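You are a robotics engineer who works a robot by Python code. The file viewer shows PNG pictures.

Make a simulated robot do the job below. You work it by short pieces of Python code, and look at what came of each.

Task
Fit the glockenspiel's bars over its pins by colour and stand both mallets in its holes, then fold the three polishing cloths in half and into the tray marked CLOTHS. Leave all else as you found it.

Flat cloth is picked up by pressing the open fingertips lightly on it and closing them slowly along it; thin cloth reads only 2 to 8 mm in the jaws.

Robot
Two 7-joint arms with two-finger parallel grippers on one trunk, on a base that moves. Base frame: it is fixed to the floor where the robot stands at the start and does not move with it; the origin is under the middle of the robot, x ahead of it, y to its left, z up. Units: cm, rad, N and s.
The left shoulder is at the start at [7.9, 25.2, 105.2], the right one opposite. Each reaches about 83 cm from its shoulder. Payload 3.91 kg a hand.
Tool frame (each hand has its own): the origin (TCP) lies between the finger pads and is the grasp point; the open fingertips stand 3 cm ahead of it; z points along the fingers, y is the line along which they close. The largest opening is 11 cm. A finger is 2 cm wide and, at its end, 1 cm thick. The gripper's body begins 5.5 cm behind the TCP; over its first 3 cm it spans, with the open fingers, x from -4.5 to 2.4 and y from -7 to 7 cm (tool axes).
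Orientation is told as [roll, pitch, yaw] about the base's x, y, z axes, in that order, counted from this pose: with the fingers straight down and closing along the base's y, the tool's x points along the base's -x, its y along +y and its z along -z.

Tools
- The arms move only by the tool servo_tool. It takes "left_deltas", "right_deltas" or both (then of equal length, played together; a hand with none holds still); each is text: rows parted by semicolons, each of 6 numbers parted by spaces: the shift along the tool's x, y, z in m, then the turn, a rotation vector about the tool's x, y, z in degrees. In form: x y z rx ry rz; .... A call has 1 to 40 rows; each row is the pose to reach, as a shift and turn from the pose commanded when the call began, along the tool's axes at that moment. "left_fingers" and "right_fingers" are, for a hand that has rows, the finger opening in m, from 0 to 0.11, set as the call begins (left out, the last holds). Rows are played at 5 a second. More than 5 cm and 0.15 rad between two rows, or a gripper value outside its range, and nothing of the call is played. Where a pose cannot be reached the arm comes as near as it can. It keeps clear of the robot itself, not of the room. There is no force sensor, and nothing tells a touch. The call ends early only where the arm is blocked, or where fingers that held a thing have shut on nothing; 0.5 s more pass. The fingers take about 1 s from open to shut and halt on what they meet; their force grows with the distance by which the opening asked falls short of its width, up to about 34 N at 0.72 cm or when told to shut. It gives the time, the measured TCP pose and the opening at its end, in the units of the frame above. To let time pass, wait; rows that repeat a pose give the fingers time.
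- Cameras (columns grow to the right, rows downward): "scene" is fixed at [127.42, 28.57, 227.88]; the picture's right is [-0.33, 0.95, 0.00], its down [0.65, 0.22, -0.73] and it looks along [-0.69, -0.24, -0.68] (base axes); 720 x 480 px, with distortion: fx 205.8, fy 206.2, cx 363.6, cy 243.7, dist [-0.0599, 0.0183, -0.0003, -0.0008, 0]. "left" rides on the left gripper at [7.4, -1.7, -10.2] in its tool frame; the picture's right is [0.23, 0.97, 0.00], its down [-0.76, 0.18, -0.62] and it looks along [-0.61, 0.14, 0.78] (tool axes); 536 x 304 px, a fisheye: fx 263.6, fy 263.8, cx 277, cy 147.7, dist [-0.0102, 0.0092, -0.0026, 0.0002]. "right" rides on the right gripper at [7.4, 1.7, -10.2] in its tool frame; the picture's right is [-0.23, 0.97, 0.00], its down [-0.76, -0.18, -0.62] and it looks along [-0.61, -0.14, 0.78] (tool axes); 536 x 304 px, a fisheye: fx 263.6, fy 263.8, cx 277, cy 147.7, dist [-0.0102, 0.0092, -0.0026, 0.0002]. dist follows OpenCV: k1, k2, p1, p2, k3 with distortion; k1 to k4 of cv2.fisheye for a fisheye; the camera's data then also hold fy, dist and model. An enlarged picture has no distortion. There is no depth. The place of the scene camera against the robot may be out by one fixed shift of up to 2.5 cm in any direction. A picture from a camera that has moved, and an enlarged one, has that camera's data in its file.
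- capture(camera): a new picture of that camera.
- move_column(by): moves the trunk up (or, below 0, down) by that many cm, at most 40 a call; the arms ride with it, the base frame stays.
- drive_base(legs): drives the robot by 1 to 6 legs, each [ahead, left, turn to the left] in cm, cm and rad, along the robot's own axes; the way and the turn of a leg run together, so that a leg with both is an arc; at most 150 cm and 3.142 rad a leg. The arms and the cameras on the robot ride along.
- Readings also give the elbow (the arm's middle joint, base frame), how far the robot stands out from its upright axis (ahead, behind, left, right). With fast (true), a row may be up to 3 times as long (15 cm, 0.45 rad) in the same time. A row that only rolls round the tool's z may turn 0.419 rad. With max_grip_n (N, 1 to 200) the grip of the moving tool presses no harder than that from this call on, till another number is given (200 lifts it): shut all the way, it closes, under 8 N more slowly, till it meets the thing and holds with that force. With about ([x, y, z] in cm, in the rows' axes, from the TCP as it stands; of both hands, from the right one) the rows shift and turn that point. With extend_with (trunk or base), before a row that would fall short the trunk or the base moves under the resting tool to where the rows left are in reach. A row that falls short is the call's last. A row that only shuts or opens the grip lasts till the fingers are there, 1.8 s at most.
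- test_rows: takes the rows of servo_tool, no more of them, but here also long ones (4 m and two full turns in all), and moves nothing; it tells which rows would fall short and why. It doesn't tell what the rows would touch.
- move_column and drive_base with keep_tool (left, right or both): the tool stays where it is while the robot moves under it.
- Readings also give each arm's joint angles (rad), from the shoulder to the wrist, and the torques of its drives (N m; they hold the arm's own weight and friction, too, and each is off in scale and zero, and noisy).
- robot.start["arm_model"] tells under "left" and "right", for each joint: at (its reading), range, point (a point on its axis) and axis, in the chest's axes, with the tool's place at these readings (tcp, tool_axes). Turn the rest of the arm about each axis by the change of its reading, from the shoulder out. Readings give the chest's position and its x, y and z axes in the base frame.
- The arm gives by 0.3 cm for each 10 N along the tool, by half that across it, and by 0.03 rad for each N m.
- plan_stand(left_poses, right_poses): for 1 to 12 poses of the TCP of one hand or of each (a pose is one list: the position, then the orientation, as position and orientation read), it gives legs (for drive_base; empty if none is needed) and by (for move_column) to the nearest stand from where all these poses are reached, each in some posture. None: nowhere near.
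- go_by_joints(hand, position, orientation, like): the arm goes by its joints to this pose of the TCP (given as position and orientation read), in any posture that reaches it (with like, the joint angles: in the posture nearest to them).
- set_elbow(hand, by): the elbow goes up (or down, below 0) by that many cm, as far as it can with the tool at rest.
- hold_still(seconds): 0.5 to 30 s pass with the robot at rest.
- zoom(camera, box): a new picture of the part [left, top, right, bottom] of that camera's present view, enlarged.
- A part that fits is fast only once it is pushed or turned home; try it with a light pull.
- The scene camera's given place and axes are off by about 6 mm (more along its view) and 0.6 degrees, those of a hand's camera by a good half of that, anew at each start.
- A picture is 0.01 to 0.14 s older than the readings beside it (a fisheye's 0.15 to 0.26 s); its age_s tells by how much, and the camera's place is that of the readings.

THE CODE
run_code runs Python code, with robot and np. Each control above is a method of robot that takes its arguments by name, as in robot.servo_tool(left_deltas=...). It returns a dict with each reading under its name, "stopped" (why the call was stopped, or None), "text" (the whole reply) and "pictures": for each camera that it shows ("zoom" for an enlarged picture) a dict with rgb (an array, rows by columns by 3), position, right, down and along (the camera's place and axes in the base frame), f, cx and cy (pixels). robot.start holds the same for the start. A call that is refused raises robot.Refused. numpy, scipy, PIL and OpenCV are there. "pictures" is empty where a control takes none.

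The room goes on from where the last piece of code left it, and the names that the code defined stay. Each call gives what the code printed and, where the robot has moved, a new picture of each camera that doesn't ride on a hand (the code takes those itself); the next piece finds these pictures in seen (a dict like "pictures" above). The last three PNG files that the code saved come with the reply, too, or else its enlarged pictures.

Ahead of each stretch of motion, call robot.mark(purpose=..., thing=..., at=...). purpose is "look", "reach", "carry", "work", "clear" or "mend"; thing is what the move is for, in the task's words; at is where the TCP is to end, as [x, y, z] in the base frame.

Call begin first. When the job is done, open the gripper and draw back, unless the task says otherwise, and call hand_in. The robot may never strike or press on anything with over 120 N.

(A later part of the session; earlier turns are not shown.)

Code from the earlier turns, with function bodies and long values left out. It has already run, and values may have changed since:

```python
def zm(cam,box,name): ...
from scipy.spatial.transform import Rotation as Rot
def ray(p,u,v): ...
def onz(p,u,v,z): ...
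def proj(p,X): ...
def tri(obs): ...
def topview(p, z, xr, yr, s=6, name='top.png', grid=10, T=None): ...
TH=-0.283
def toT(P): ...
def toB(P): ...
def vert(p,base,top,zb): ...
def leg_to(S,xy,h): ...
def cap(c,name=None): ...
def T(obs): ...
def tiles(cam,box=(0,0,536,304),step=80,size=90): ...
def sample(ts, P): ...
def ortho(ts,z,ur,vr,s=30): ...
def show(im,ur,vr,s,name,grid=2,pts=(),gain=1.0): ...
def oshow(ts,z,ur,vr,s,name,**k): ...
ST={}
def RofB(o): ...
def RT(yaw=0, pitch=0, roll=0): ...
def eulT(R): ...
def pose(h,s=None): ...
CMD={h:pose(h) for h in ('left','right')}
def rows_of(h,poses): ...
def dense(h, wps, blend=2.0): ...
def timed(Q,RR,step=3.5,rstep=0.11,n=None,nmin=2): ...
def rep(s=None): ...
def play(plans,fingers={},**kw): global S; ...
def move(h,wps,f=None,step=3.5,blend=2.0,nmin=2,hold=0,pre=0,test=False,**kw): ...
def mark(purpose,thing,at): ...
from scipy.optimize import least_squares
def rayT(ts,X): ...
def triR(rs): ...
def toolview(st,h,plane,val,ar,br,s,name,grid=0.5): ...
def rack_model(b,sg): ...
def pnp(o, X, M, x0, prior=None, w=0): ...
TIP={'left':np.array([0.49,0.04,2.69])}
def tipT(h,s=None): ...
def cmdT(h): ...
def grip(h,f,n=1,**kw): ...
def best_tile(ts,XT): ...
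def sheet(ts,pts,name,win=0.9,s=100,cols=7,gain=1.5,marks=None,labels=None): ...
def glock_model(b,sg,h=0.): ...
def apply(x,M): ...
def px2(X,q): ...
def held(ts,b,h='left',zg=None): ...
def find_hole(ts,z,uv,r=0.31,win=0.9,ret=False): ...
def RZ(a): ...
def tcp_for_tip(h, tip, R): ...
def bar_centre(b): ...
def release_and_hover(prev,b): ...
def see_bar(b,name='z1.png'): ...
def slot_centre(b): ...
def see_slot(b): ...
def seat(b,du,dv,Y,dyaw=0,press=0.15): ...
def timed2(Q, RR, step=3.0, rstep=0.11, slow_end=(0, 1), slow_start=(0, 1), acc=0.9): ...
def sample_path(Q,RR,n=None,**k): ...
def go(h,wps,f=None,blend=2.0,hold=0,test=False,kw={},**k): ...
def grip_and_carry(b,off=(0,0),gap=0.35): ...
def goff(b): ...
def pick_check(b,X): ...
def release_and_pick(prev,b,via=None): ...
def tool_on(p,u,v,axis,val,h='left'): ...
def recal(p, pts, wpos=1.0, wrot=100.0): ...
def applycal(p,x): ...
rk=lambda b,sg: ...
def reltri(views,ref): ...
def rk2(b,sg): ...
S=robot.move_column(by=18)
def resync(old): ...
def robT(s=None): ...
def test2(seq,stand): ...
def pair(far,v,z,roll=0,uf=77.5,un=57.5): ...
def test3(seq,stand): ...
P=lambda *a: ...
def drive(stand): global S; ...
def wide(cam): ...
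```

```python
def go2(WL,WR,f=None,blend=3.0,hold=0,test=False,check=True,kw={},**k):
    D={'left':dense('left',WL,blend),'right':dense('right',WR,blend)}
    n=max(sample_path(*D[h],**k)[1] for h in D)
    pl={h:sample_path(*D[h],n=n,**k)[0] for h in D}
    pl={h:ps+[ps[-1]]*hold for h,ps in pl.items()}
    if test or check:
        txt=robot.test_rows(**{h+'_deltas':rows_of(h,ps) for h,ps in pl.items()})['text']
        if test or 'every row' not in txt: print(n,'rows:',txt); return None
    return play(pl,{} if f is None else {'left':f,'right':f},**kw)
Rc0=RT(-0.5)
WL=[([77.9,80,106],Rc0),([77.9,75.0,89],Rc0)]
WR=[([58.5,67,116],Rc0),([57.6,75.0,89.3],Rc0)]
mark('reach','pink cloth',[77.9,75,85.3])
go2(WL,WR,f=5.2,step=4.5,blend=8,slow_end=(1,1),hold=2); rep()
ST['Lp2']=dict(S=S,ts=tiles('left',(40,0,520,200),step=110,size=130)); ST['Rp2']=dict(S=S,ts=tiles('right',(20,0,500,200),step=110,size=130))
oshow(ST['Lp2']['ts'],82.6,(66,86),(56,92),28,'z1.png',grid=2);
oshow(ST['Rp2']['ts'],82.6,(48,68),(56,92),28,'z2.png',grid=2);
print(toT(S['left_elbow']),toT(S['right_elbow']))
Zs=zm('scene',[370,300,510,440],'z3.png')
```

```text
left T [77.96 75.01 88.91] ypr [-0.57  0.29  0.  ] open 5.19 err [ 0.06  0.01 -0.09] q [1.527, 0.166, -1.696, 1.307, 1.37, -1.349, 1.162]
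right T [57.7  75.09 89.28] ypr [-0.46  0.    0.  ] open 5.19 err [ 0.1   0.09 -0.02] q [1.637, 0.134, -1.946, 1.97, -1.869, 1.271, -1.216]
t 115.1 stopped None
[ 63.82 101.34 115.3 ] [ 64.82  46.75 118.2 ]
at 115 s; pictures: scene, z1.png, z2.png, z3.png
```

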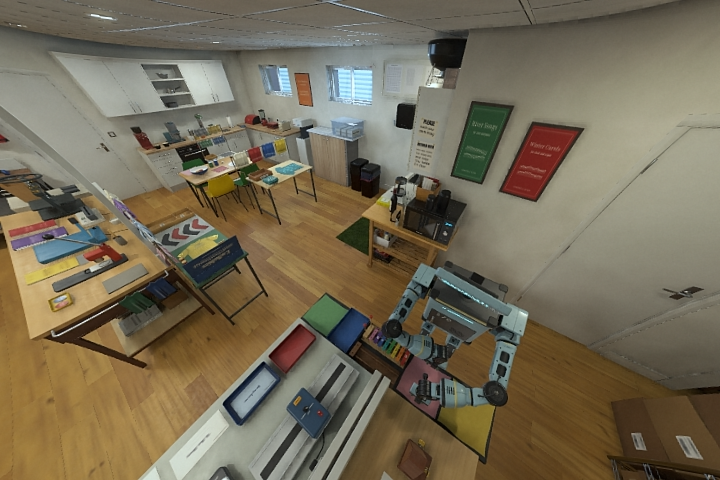

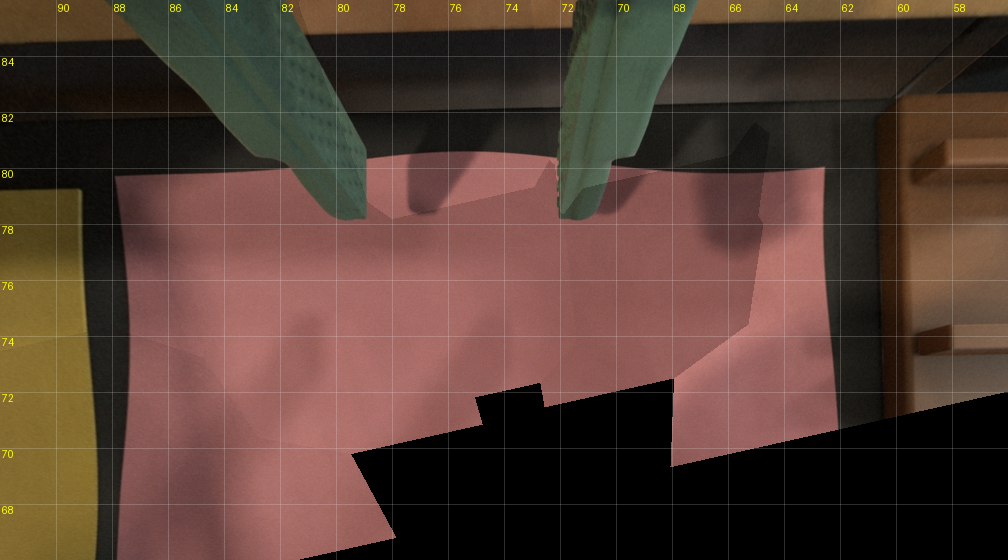

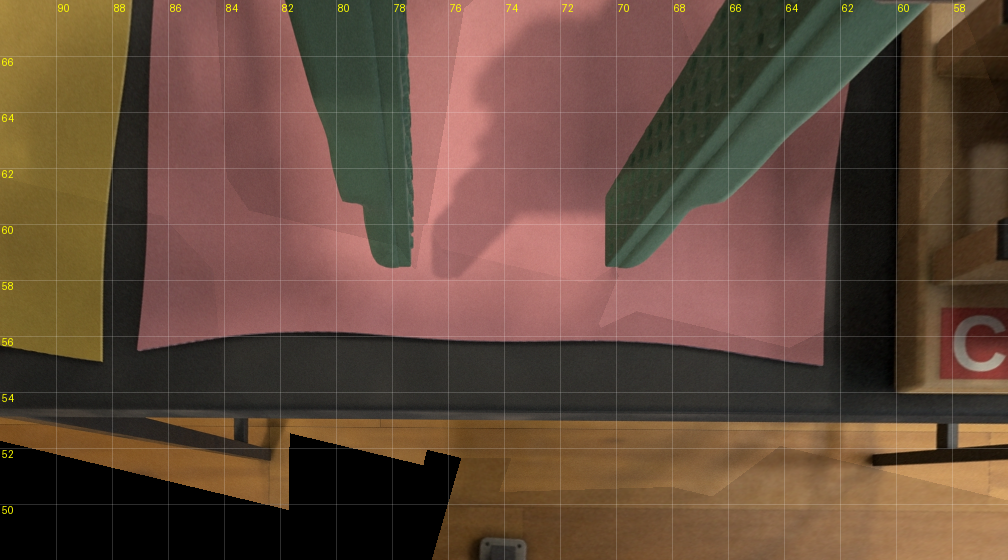

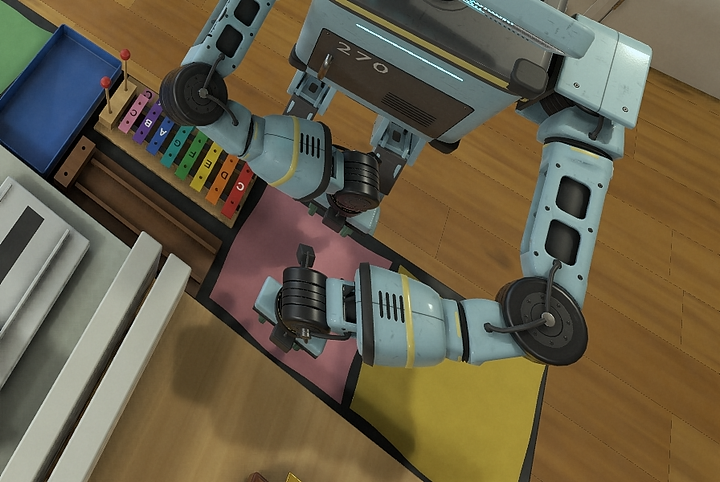

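```python
toolview(ST['R1'],'right','z',3,(-2.5,2.5),(-7.5,7.5),80,'z1.png');
toolview(ST['Rp2'],'right','z',3,(-2.5,2.5),(-7.5,7.5),80,'z2.png');
print(toT(ST['Rp2']['ts'][0]['position']),toT(ST['Lp2']['ts'][0]['position']),tipT('left'),tipT('right'))
```

```text
[50.38 76.98 99.41] [70.58 73.43 99.04] [77.46 75.06 86.22] [57.7  75.09 86.28]
at 115 s; pictures: z1.png, z2.png
```

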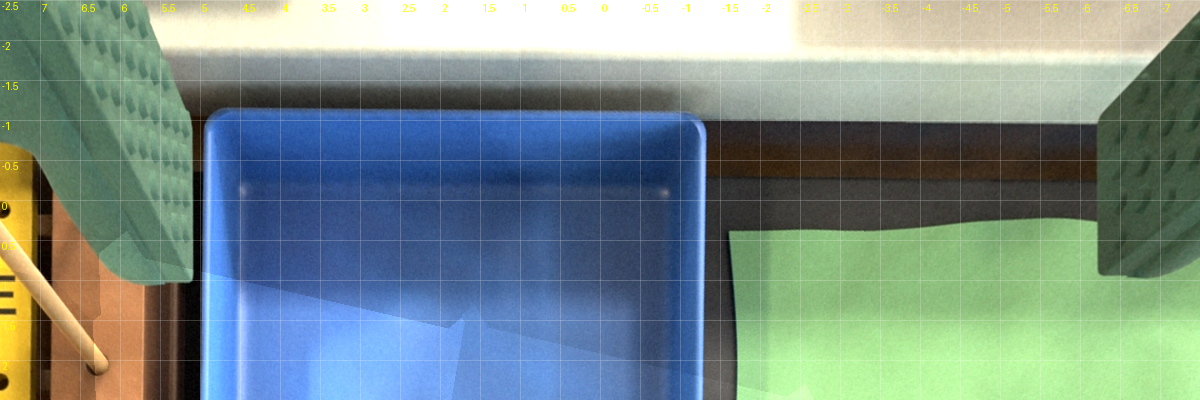

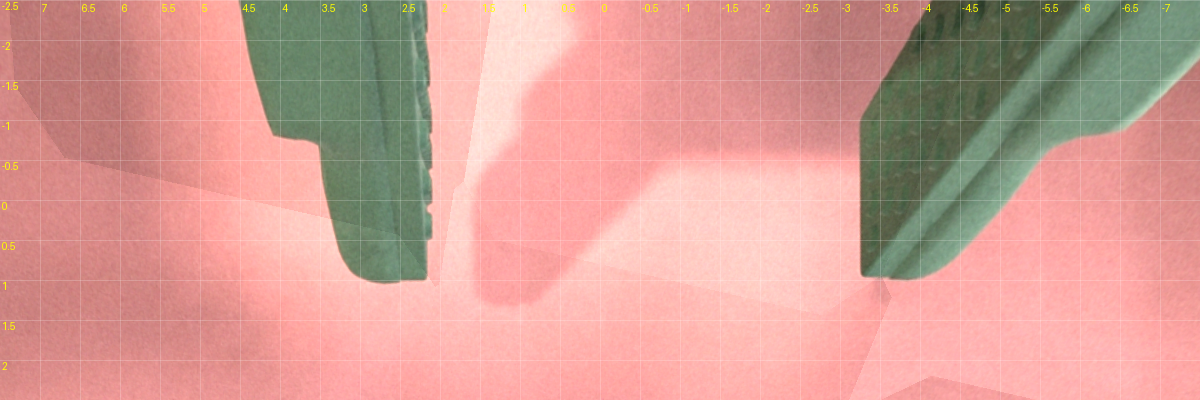

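```python
TIP['right']=np.array([0.10,-0.52,2.82])
cl,cr=cmdT('left'),cmdT('right')
go2([(cl+[0.4,0,-3.62],None)],[(cr+[1.0,0.1,-4.5],None)],step=1.5,slow_end=(0.6,0.35),hold=1); rep()
print(S['left_joint torques'],S['right_joint torques'])
print(ST['Lp2']['S']['left_joint torques'],ST['Lp2']['S']['right_joint torques'])
a=zm('left',[190,40,370,160],'z1.png'); b=zm('right',[180,40,360,160],'z2.png')
```

```text
left T [78.25 75.08 85.45] ypr [-0.57  0.29  0.  ] open 5.19 err [-0.05  0.08  0.07] q [1.466, 0.136, -1.71, 1.218, 1.337, -1.3, 1.117]
right T [58.61 75.21 85.13] ypr [-0.4   0.11 -0.29] open 5.19 err [0.01 0.11 0.33] q [1.566, 0.115, -1.998, 1.864, -1.923, 1.218, -1.269]
t 116.6 stopped None
[17.55, -0.84, 6.06, 1.61, -0.15, 0.15, -0.34] [13.28, -2.1, 4.2, 1.3, -0.05, -0.1, -0.13]
[19.59, -0.96, 7.15, 2.04, -0.05, 0.06, -0.26] [15.45, -1.43, 6.98, 2.28, 0.14, 0.06, -0.04]
at 117 s; pictures: scene, z1.png, z2.png
```

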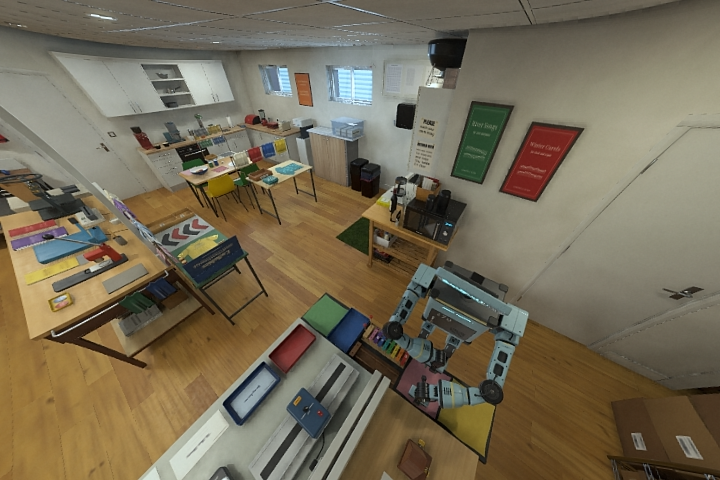

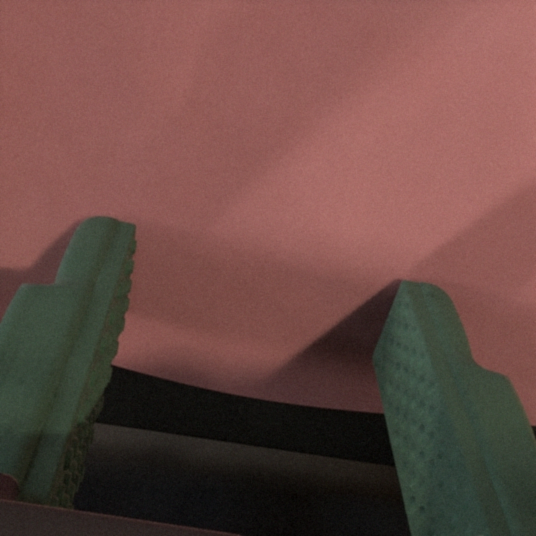

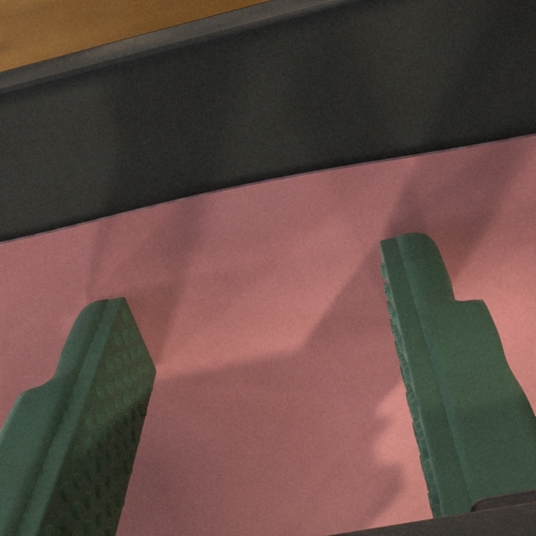

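```python
cr=cmdT('right')
mark('work','pink cloth',cmdT('left'))
play({'left':[CMD['left']]*17,'right':[(toB(cr+[0,0,0.15]),CMD['right'][1])]*17},{'left':0,'right':0},max_grip_n=7); rep()
a=cap('left','z1.png'); b=cap('right','z2.png')
Zs=zm('scene',[385,345,475,435],'z3.png')
```

```text
left T [78.33 75.09 85.44] ypr [-0.69 -0.17  0.  ] open 0.25 err [0.03 0.09 0.06] q [1.466, 0.141, -1.709, 1.229, 1.325, -1.299, 1.124]
right T [58.7  75.18 85.12] ypr [-0.57 -0.   -0.29] open 0.63 err [0.1  0.08 0.17] q [1.567, 0.117, -1.998, 1.866, -1.925, 1.222, -1.265]
t 120.5 stopped None
at 120 s; pictures: scene, z1.png, z2.png, z3.png
```

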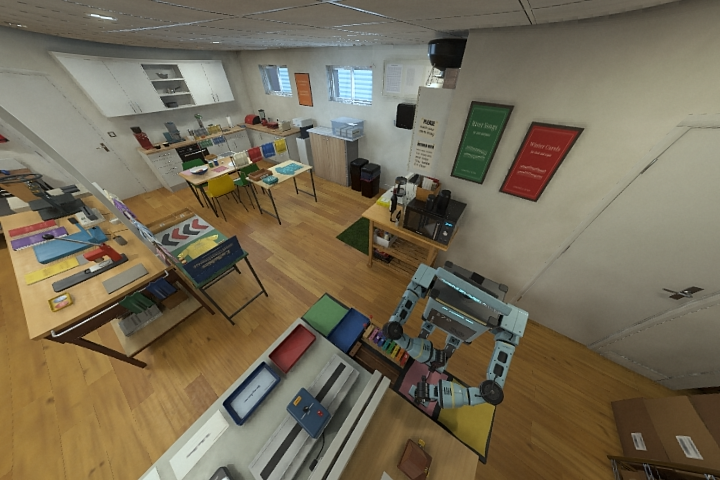

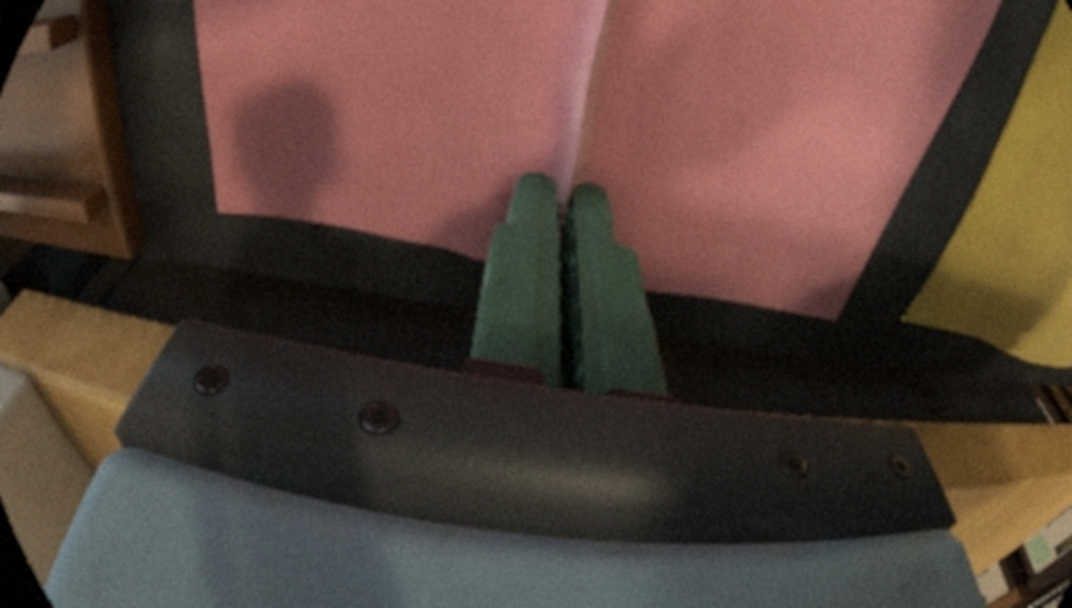

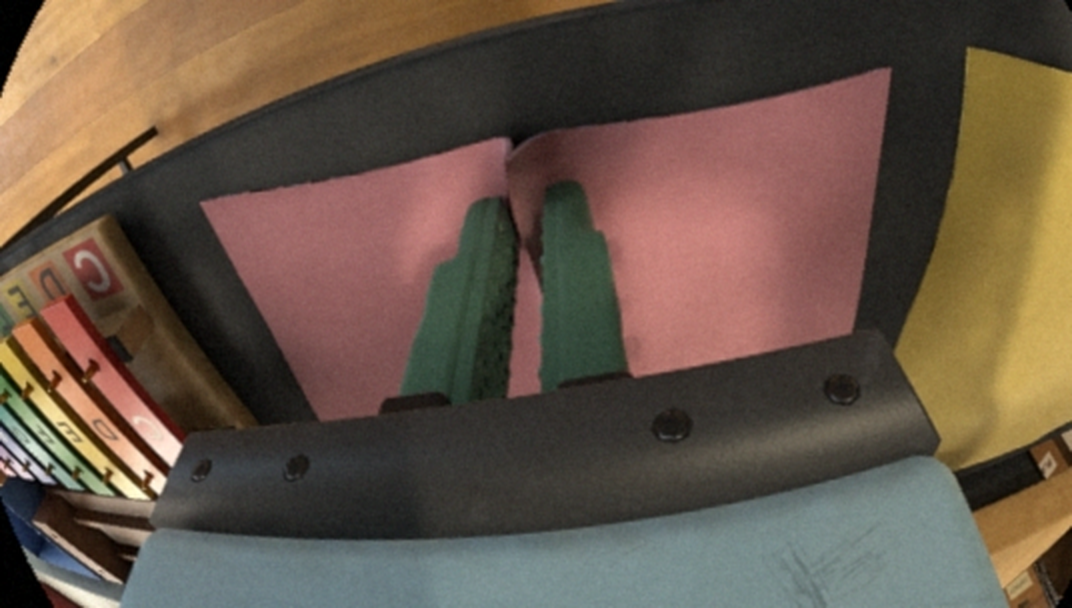

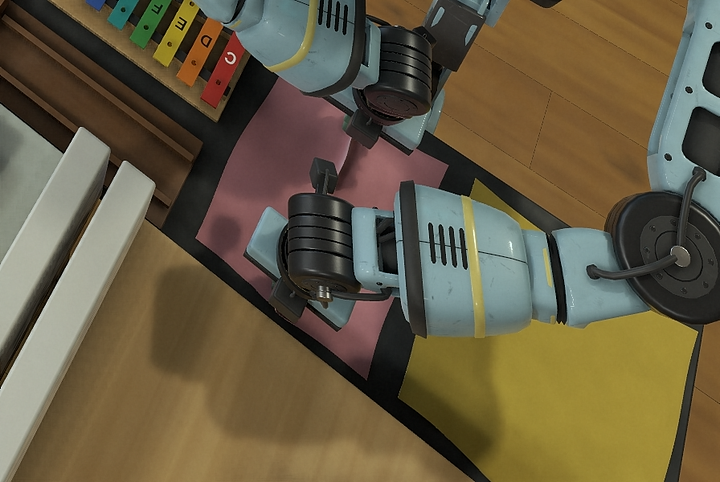

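```python
play({'left':[CMD['left']],'right':[CMD['right']]},{'left':0,'right':0},max_grip_n=25); rep()
ST['Lp3']=dict(S=S,ts=tiles('left',(40,0,520,200),step=110,size=130)); ST['Rp3']=dict(S=S,ts=tiles('right',(20,0,500,200),step=110,size=130))
oshow(ST['Lp3']['ts'],82.75,(68,84),(60,90),34,'z1.png',grid=1);
oshow(ST['Rp3']['ts'],82.2,(51,67),(60,90),34,'z2.png',grid=1);
print(tipT('left'),tipT('right'))
```

```text
left T [78.33 75.07 85.44] ypr [-0.69 -0.11  0.29] open 0.23 err [0.03 0.07 0.06] q [1.468, 0.136, -1.71, 1.223, 1.326, -1.304, 1.124]
right T [58.69 75.25 85.1 ] ypr [-0.29  0.   -0.23] open 0.25 err [0.09 0.15 0.15] q [1.567, 0.115, -1.998, 1.866, -1.927, 1.22, -1.269]
t 121.3 stopped None
[77.85 75.13 82.75] [58.59 74.72 82.28]
at 121 s; pictures: scene, z1.png, z2.png
```

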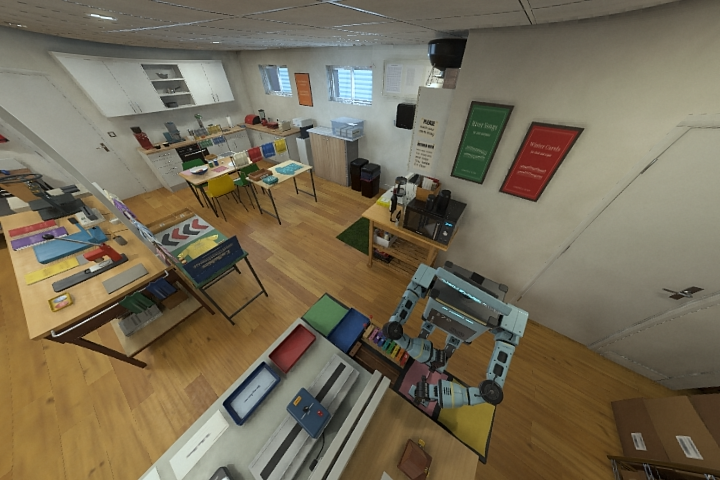

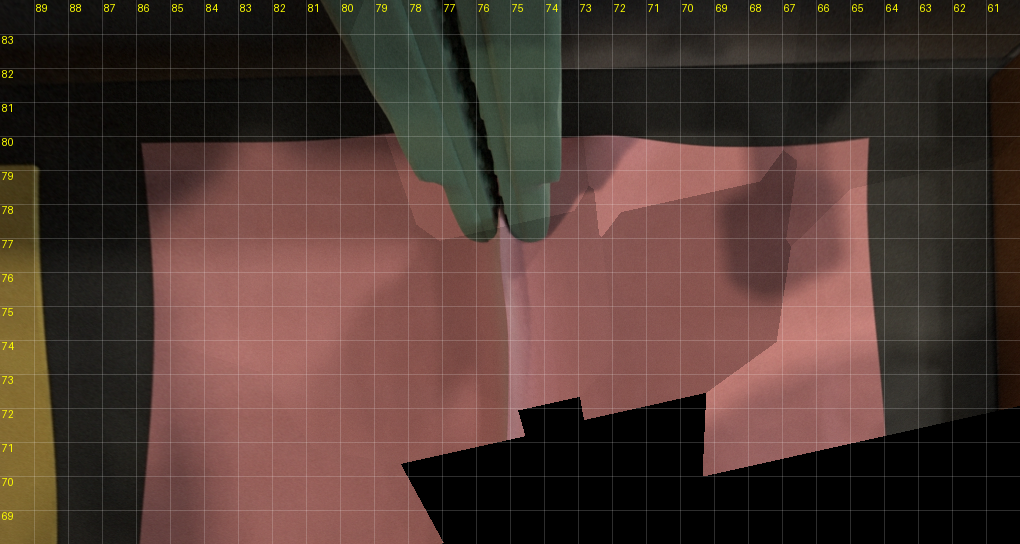

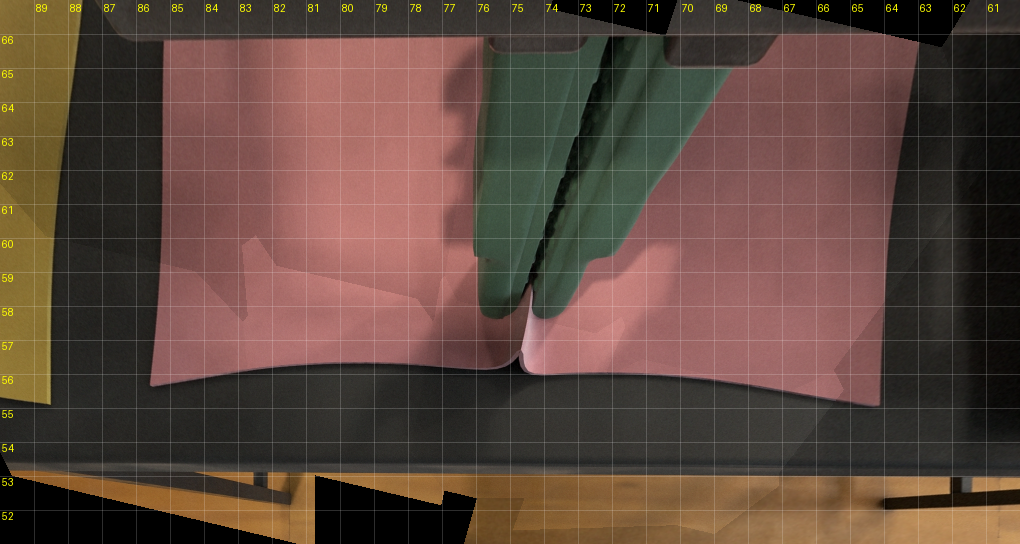

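```python
cl,cr=cmdT('left'),cmdT('right')
mark('work','pink cloth',cl+[0,0,34])
go2([(cl+[0,0,34],None)],[(cr+[0,0,33.9],None)],step=3.2,slow_start=(3,1.2),hold=2); rep()
a=zm('left',[190,0,370,160],'z1.png'); b=zm('right',[180,0,360,160],'z2.png')
Zs=zm('scene',[385,335,485,435],'z3.png')
```

```text
left T [ 78.44  74.99 119.35] ypr [-0.8   0.17 -0.  ] open 0.23 err [ 0.14 -0.01 -0.03] q [1.979, 0.166, -1.421, 1.316, 1.721, -1.796, 1.162]
right T [ 58.7   75.22 118.85] ypr [-0.34 -0.   -0.11] open 0.25 err [0.1  0.12 0.  ] q [2.094, 0.194, -1.422, 1.972, -1.206, 1.639, -1.314]
t 125.0 stopped None
at 126 s; pictures: scene, z1.png, z2.png, z3.png
```

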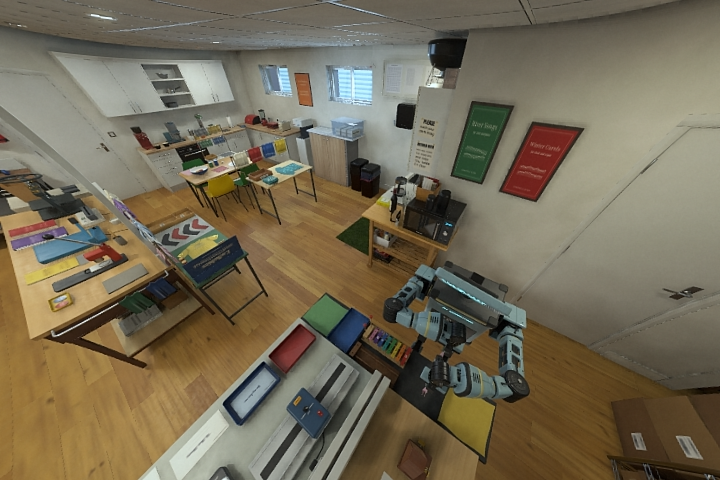

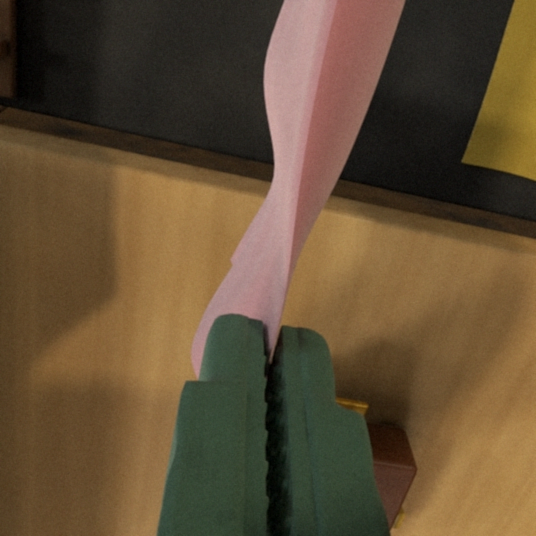

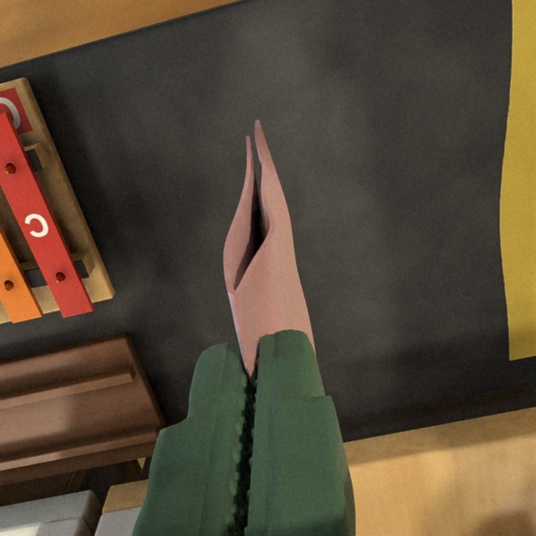

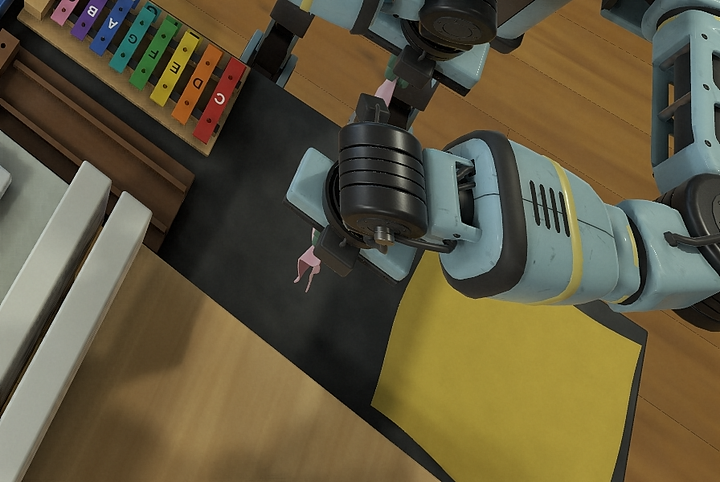

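```python
Q=lambda v,z,r=0:pair('left',v,z,r,78.3,58.6)
for st in [(30,17,0.2),(30,14,0.2)]:
    print(st,test3([Q(st[1]+1.5,119),Q(22.5,104),Q(23,96),Q(12,87,30),Q(8,96,20),Q(10,119)],st))
mark('carry','pink cloth',[78.3,19,119])
drive((30,17.5,0.2))
ST['Lt']=dict(S=S,ts=wide('left')); ST['Rt']=dict(S=S,ts=wide('right'))
oshow(ST['Lt']['ts'],86.7,(50,86),(2,36),24,'z1.png',grid=2);
oshow(ST['Rt']['ts'],86.2,(50,86),(2,36),24,'z2.png',grid=2);
Zs=zm('scene',[300,285,400,385],'z3.png')
print(tipT('left'),tipT('right'))
```

```text
(30, 17, 0.2) left hand would fall short: row 4, 5 (row 4: the arm would meet the robot's body; short by 2.4 cm and 0.087 rad; another posture of the arm reaches the last pose; with extend_with the robot looks for a place from which the rows are in reach)
(30, 14, 0.2) left hand would fall short: row 4 (row 4: the arm would meet the robot's body; short by 0.6 cm and 0.017 rad; another posture of the arm reaches the last pose; with extend_with the robot looks for a place from which the rows are in reach)
stand (array([29.67, 19.47]), np.float64(-0.34377467707849424))
left T [ 78.2   20.34 119.33] ypr [-1.49  0.17  0.  ] open 0.23 err [ 0.14 -0.02 -0.03] q [1.979, 0.166, -1.421, 1.316, 1.721, -1.796, 1.162]
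right T [ 58.51  20.79 118.83] ypr [-1.09  0.   -0.11] open 0.25 err [0.1  0.12 0.  ] q [2.094, 0.194, -1.422, 1.972, -1.208, 1.637, -1.316]
t 131.2 stopped None
[ 77.71  20.39 116.64] [ 58.4   20.26 116.01]
at 133 s; pictures: scene, z1.png, z2.png, z3.png
```

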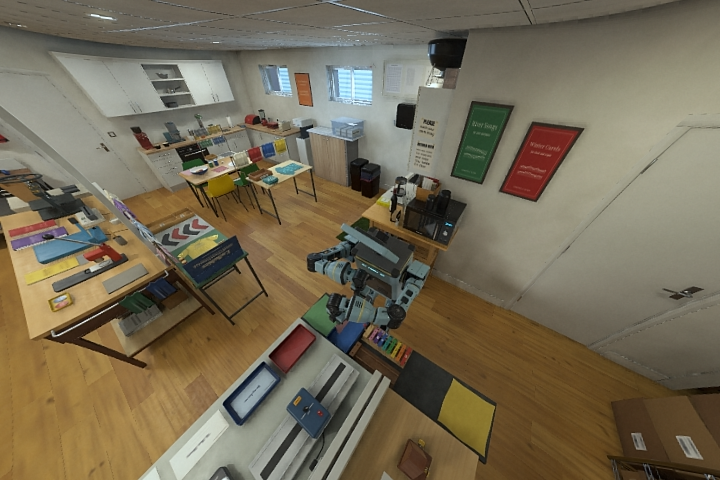

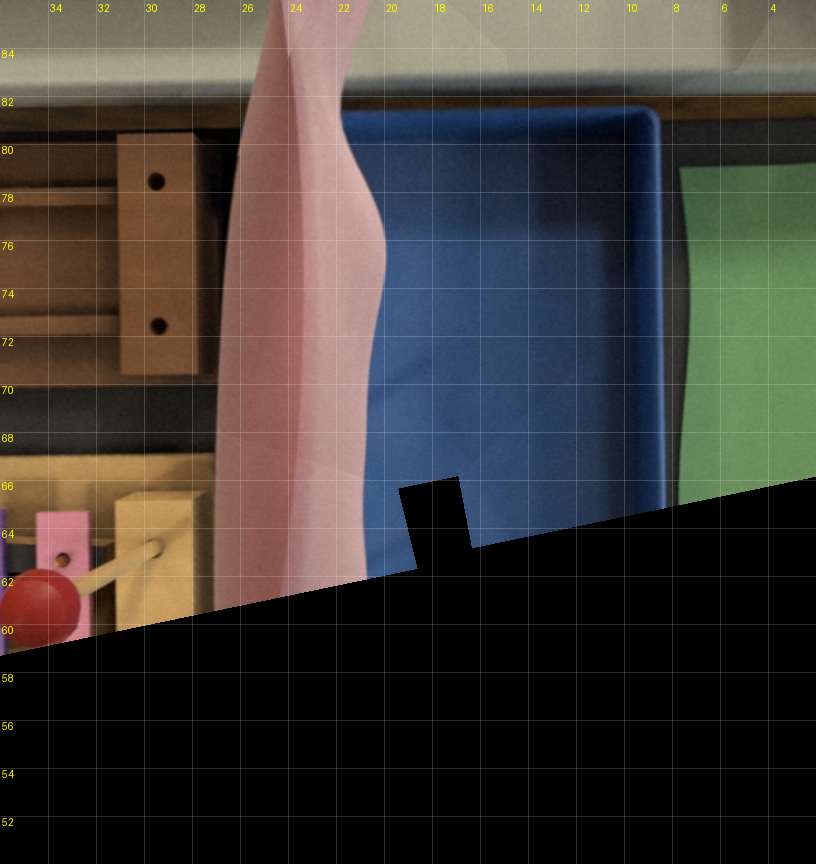

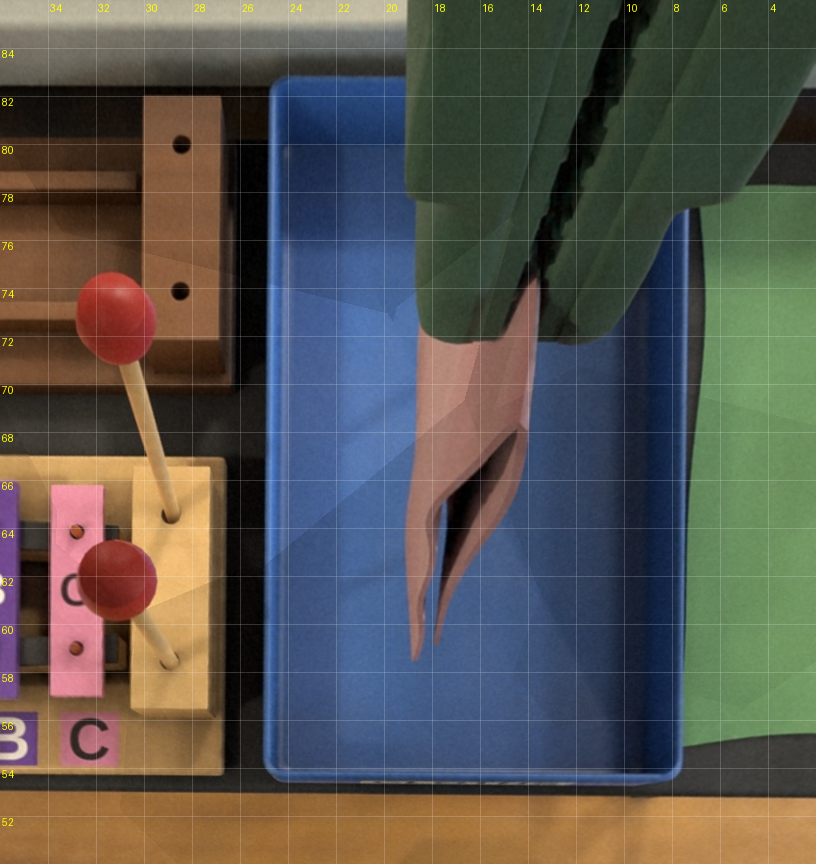

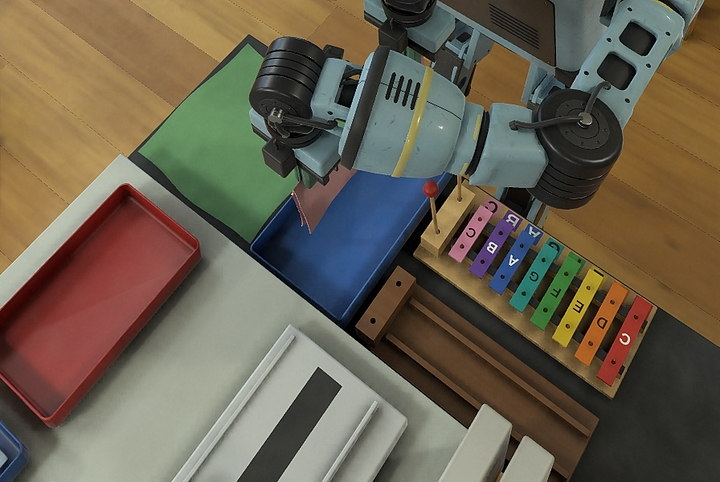

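```python
AM=robot.start['arm_model']
def fk(h,q,s=None):
    s=s or S; m=AM[h]; Rm=np.eye(3); t=np.zeros(3); pts=[]
    for i in range(7):
        p=Rm@np.array(m['point'][i])+t; a=Rm@np.array(m['axis'][i]); pts.append(p)
        r=Rot.from_rotvec(a/np.linalg.norm(a)*(q[i]-m['at'][i])).as_matrix(); Rm=r@Rm; t=r@(t-p)+p
    C=np.array(s['chest axes']).T; c=np.array(s['chest position'])
    return (np.array(pts)@C.T+c),C@(Rm@np.array(m['tcp'])+t)+c,C@Rm@np.array(m['tool_axes']).T
def ik(h,q,p,R,fix=None):
    q=np.array(q,float)
    def res(x):
        _,pp,RR=fk(h,x); r=np.r_[(pp-p),20*Rot.from_matrix(RR@R.T).as_rotvec(),0.05*(x-q)]
        return r if fix is None else np.r_[r,20*(x[1]-fix)]
    f=least_squares(res,q); return f.x,np.abs(f.fun[:6]).max()
pts,p,R=fk('left',S['left_joint angles']); print(toT(p),toT(pts[3]),toT(S['left_elbow']),eulT(R))
def segd(a,b,x):
    t=np.clip(np.dot(x-a,b-a)/np.dot(b-a,b-a),0,1); return np.linalg.norm(a+t*(b-a)-x),t
M=[np.array([57.7,29.8,101.6]),np.array([63.7,29.9,101.6])]
def tipwp(h,u,v,z,roll,yaw=-0.6):
    R=RT(yaw,0,roll); return (np.array([u,v,z])-toT(R@TIP[h])-[0.1,0.04,-0.03],R)
def lay(roll,dz=0.,uL=77.55,uR=58.3,v0=23.3,dR=(-0.85,-0.5),r0=None):
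    r0=roll if r0 is None else r0
    K=[(v0+0.7,98.5,r0),(v0,93.6,r0),(v0-2.8,91.5,r0),(v0-6.8,88,(r0+roll)/2),(v0-10.4,84.6,roll)]
    return [tipwp('left',uL,v,z+dz,r) for v,z,r in K],[tipwp('right',uR,v+dR[0],z+dz+dR[1],r) for v,z,r in K]
for roll in (25,20,15,10):
    WL,WR=lay(roll); print('roll',roll); go2(WL,WR,test=True,step=3,slow_end=(15,1.3),blend=2)
    for w in (WL[1],WL[3],WL[4]):
        for fx in (0.3,0.1,-0.1):
            q,e=ik('left',[1.5,0.1,-1.7,1.2,1.3,-1.3,1.1],toB(w[0]),w[1],fx); pts=toT(fk('left',q)[0])
            if roll==15: print('  q2',fx,'e',round(e,2),'elbow',pts[3],'forearm',[np.round(segd(pts[3],pts[5],m),2).tolist() for m in M])
```

```text
[ 78.21  20.36 119.31] [ 64.35  46.92 131.1 ] [ 64.34  46.94 131.08] [-1.46  0.28  0.03]
roll 25
22 rows: left hand would fall short: row 19, 20, 21, 22 (row 19: the arm would meet the robot's body; short by 1.3 cm and 0.0 rad; the last pose is in reach with the trunk moved by -10.0 cm; with extend_with the robot looks for a place from which the rows are in reach)
roll 20
22 rows: left hand would fall short: row 20, 21, 22 (row 20: the arm would meet the robot's body; short by 0.4 cm and 0.0 rad; the last pose is in reach with the trunk moved by -10.0 cm; with extend_with the robot looks for a place from which the rows are in reach)
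roll 15
22 rows: every row is in reach
  q2 0.3 e 1.29 elbow [ 64.33  47.92 117.52] forearm [[19.92, 0.49], [16.52, 0.57]]
  q2 0.1 e 0.0 elbow [ 65.08  44.76 121.75] forearm [[21.58, 0.48], [18.26, 0.56]]
  q2 -0.1 e 0.0 elbow [ 63.78  38.94 131.86] forearm [[24.83, 0.66], [21.48, 0.75]]
  q2 0.3 e 2.89 elbow [ 63.53  43.97 113.82] forearm [[15.34, 0.39], [11.75, 0.47]]
  q2 0.1 e 1.54 elbow [ 63.35  41.   113.85] forearm [[14.86, 0.3], [11.59, 0.38]]
  q2 -0.1 e 0.17 elbow [ 62.84  37.69 113.97] forearm [[14.21, 0.2], [11.47, 0.29]]
  q2 0.3 e 3.86 elbow [ 62.66  41.85 111.72] forearm [[12.68, 0.34], [9.02, 0.42]]
  q2 0.1 e 2.55 elbow [ 62.32  38.9  111.88] forearm [[12.18, 0.25], [9.01, 0.34]]
  q2 -0.1 e 1.26 elbow [ 61.64  35.62 112.15] forearm [[11.6, 0.17], [9.23, 0.26]]
roll 10
22 rows: every row is in reach
at 133 s; pictures: scene
```

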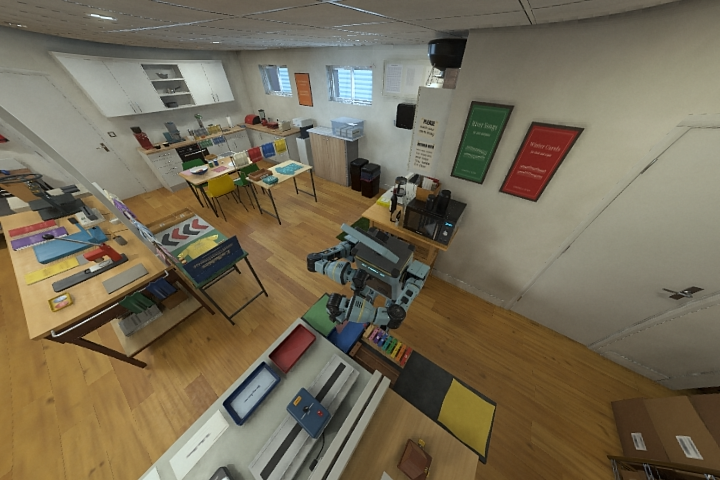

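```python
def lay(rL,rR,dz=0.,uL=77.55,uR=58.3,v0=23.3,dR=(-0.85,-0.5),zend=84.7):
    K=[(v0+0.7,98.5,0),(v0,93.6,0),(v0-2.8,91.5,0.2),(v0-6.8,88,0.6),(v0-10.4,zend,1)]
    return ([tipwp('left',uL,v,z+dz,rL[0]+(rL[1]-rL[0])*k) for v,z,k in K],
            [tipwp('right',uR,v+dR[0],z+dz+dR[1],rR[0]+(rR[1]-rR[0])*k) for v,z,k in K])
WL,WR=lay((4,8),(15,15))
for fx in (0.0,-0.1,-0.15):
    q,e=ik('left',[1.5,0.1,-1.7,1.2,1.3,-1.3,1.1],toB(WL[-1][0]),WL[-1][1],fx); pts=toT(fk('left',q)[0])
    print('  q2',fx,'e',round(e,2),'elbow',pts[3],'forearm',[np.round(segd(pts[3],pts[5],m),2).tolist() for m in M])
mark('carry','pink cloth',WL[-1][0])
go2(WL,WR,step=3,slow_end=(17,1.2),blend=2,hold=1); rep(); print(toT(S['left_elbow']),toT(S['right_elbow']))
a=cap('left','z1.png'); b=cap('right','z2.png')
Zs=zm('scene',[310,295,400,385],'z3.png')
```

```text
q2 0.0 e 1.24 elbow [ 62.4   38.65 112.21] forearm [[12.57, 0.24], [9.4, 0.33]]
  q2 -0.1 e 0.57 elbow [ 62.08  36.92 112.37] forearm [[12.26, 0.19], [9.48, 0.29]]
  q2 -0.15 e 0.23 elbow [ 61.87  35.98 112.47] forearm [[12.11, 0.17], [9.56, 0.27]]
left T [77.92 12.45 87.41] ypr [-0.86  0.17  7.68] open 0.23 err [-0.01  0.01  0.02] q [1.484, -0.188, -1.716, 0.878, 1.339, -1.443, 1.11]
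right T [58.4  11.9  87.17] ypr [-0.46  0.11 14.73] open 0.25 err [0.1  0.12 0.08] q [1.522, 0.586, -1.951, 2.171, -2.101, 1.028, -1.422]
t 138.5 stopped None
[ 62.25  35.19 114.3 ] [ 59.32 -22.11 115.59]
at 139 s; pictures: scene, z1.png, z2.png, z3.png
```

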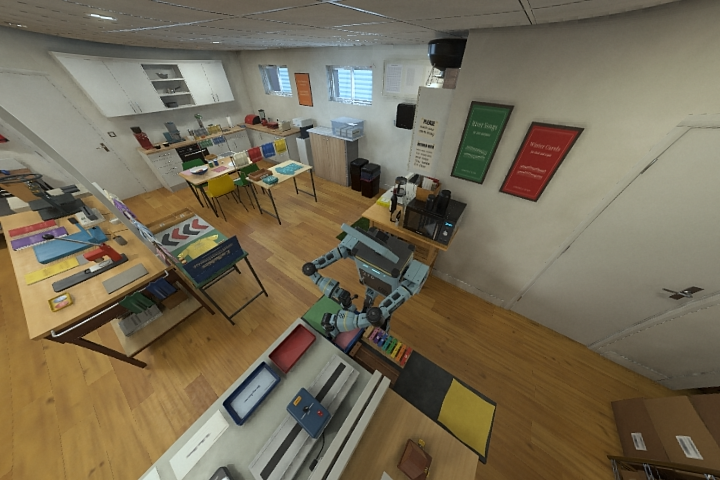

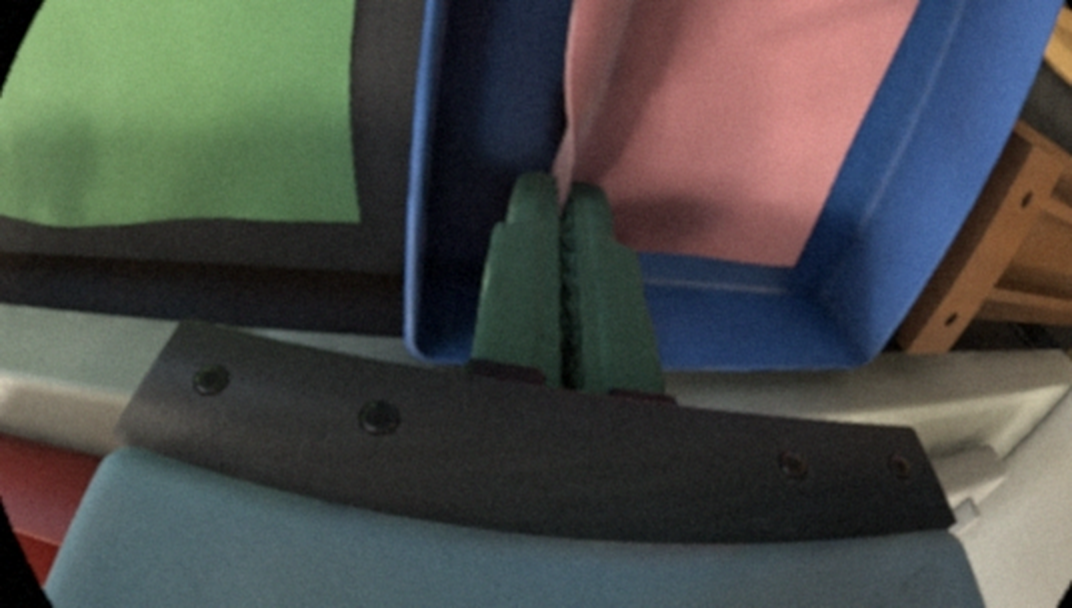

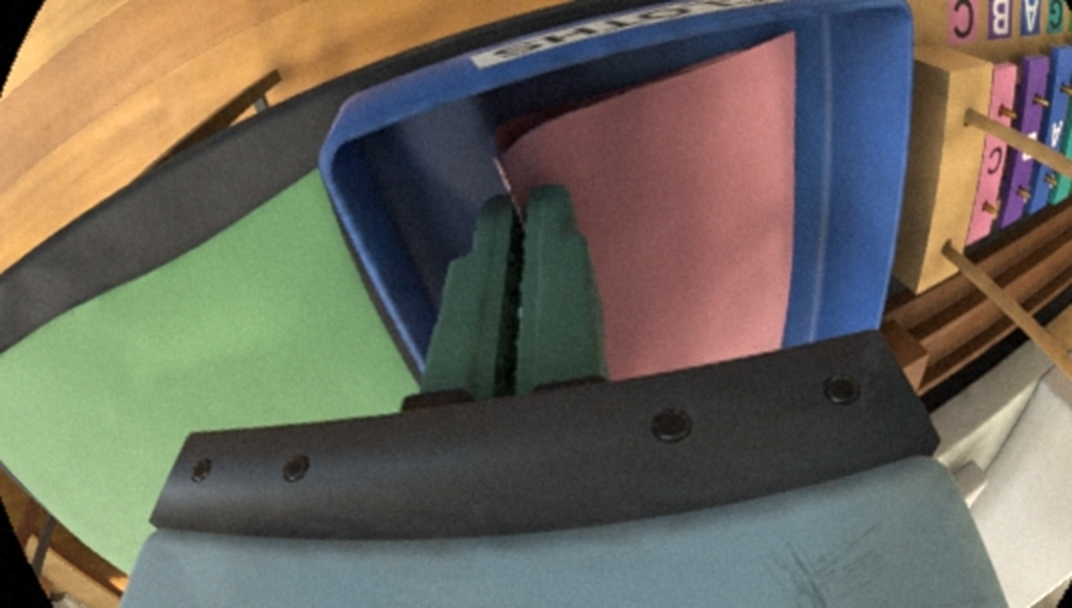

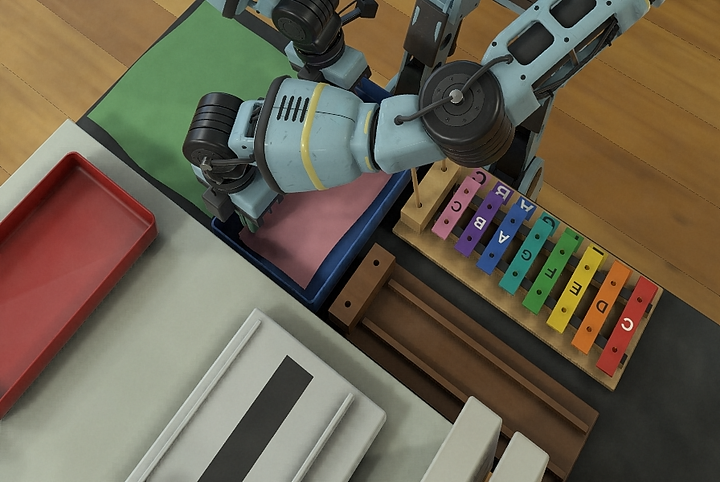

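```python
def release_cloth(name,ztop=111.,vshift=8,wl=None,wr=None):
    cl,cr=cmdT('left'),cmdT('right')
    mark('clear',name,[cl[0],cl[1]+vshift,ztop])
    play({'left':[CMD['left']],'right':[CMD['right']]},{'left':2.0,'right':2.0})
    WL=[(cl+[0,-0.9,1.2],None),(cl+[0,-0.9,7],None)]+(wl or [([cl[0],cl[1]+vshift,ztop],Rc0)])
    WR=[(cr+[0,-0.9,1.2],None),(cr+[0,-1.2,7],None)]+(wr or [([cr[0],cl[1]+vshift,ztop],Rc0)])
    r=go2(WL,WR,step=4,slow_start=(3,1.0),blend=2.5,hold=1); rep()
release_cloth('pink cloth')
ST['Lt2']=dict(S=S,ts=wide('left')); ST['Rt2']=dict(S=S,ts=wide('right'))
oshow(ST['Lt2']['ts'],83,(50,86),(2,36),24,'z1.png',grid=2);
oshow(ST['Rt2']['ts'],82.5,(50,86),(2,36),24,'z2.png',grid=2);
Zs=zm('scene',[310,295,400,385],'z3.png')
```

```text
left T [ 78.08  20.47 111.01] ypr [-0.86  0.17  0.11] open 2.04 err [0.15 0.03 0.01] q [1.833, 0.201, -1.459, 1.414, 1.602, -1.7, 1.21]
right T [ 58.38  20.59 111.01] ypr [-0.4  -0.23 -0.11] open 2.06 err [0.08 0.15 0.01] q [2.026, 0.199, -1.592, 2.061, -1.351, 1.487, -1.292]
t 142.2 stopped None
at 142 s; pictures: scene, z1.png, z2.png, z3.png
```

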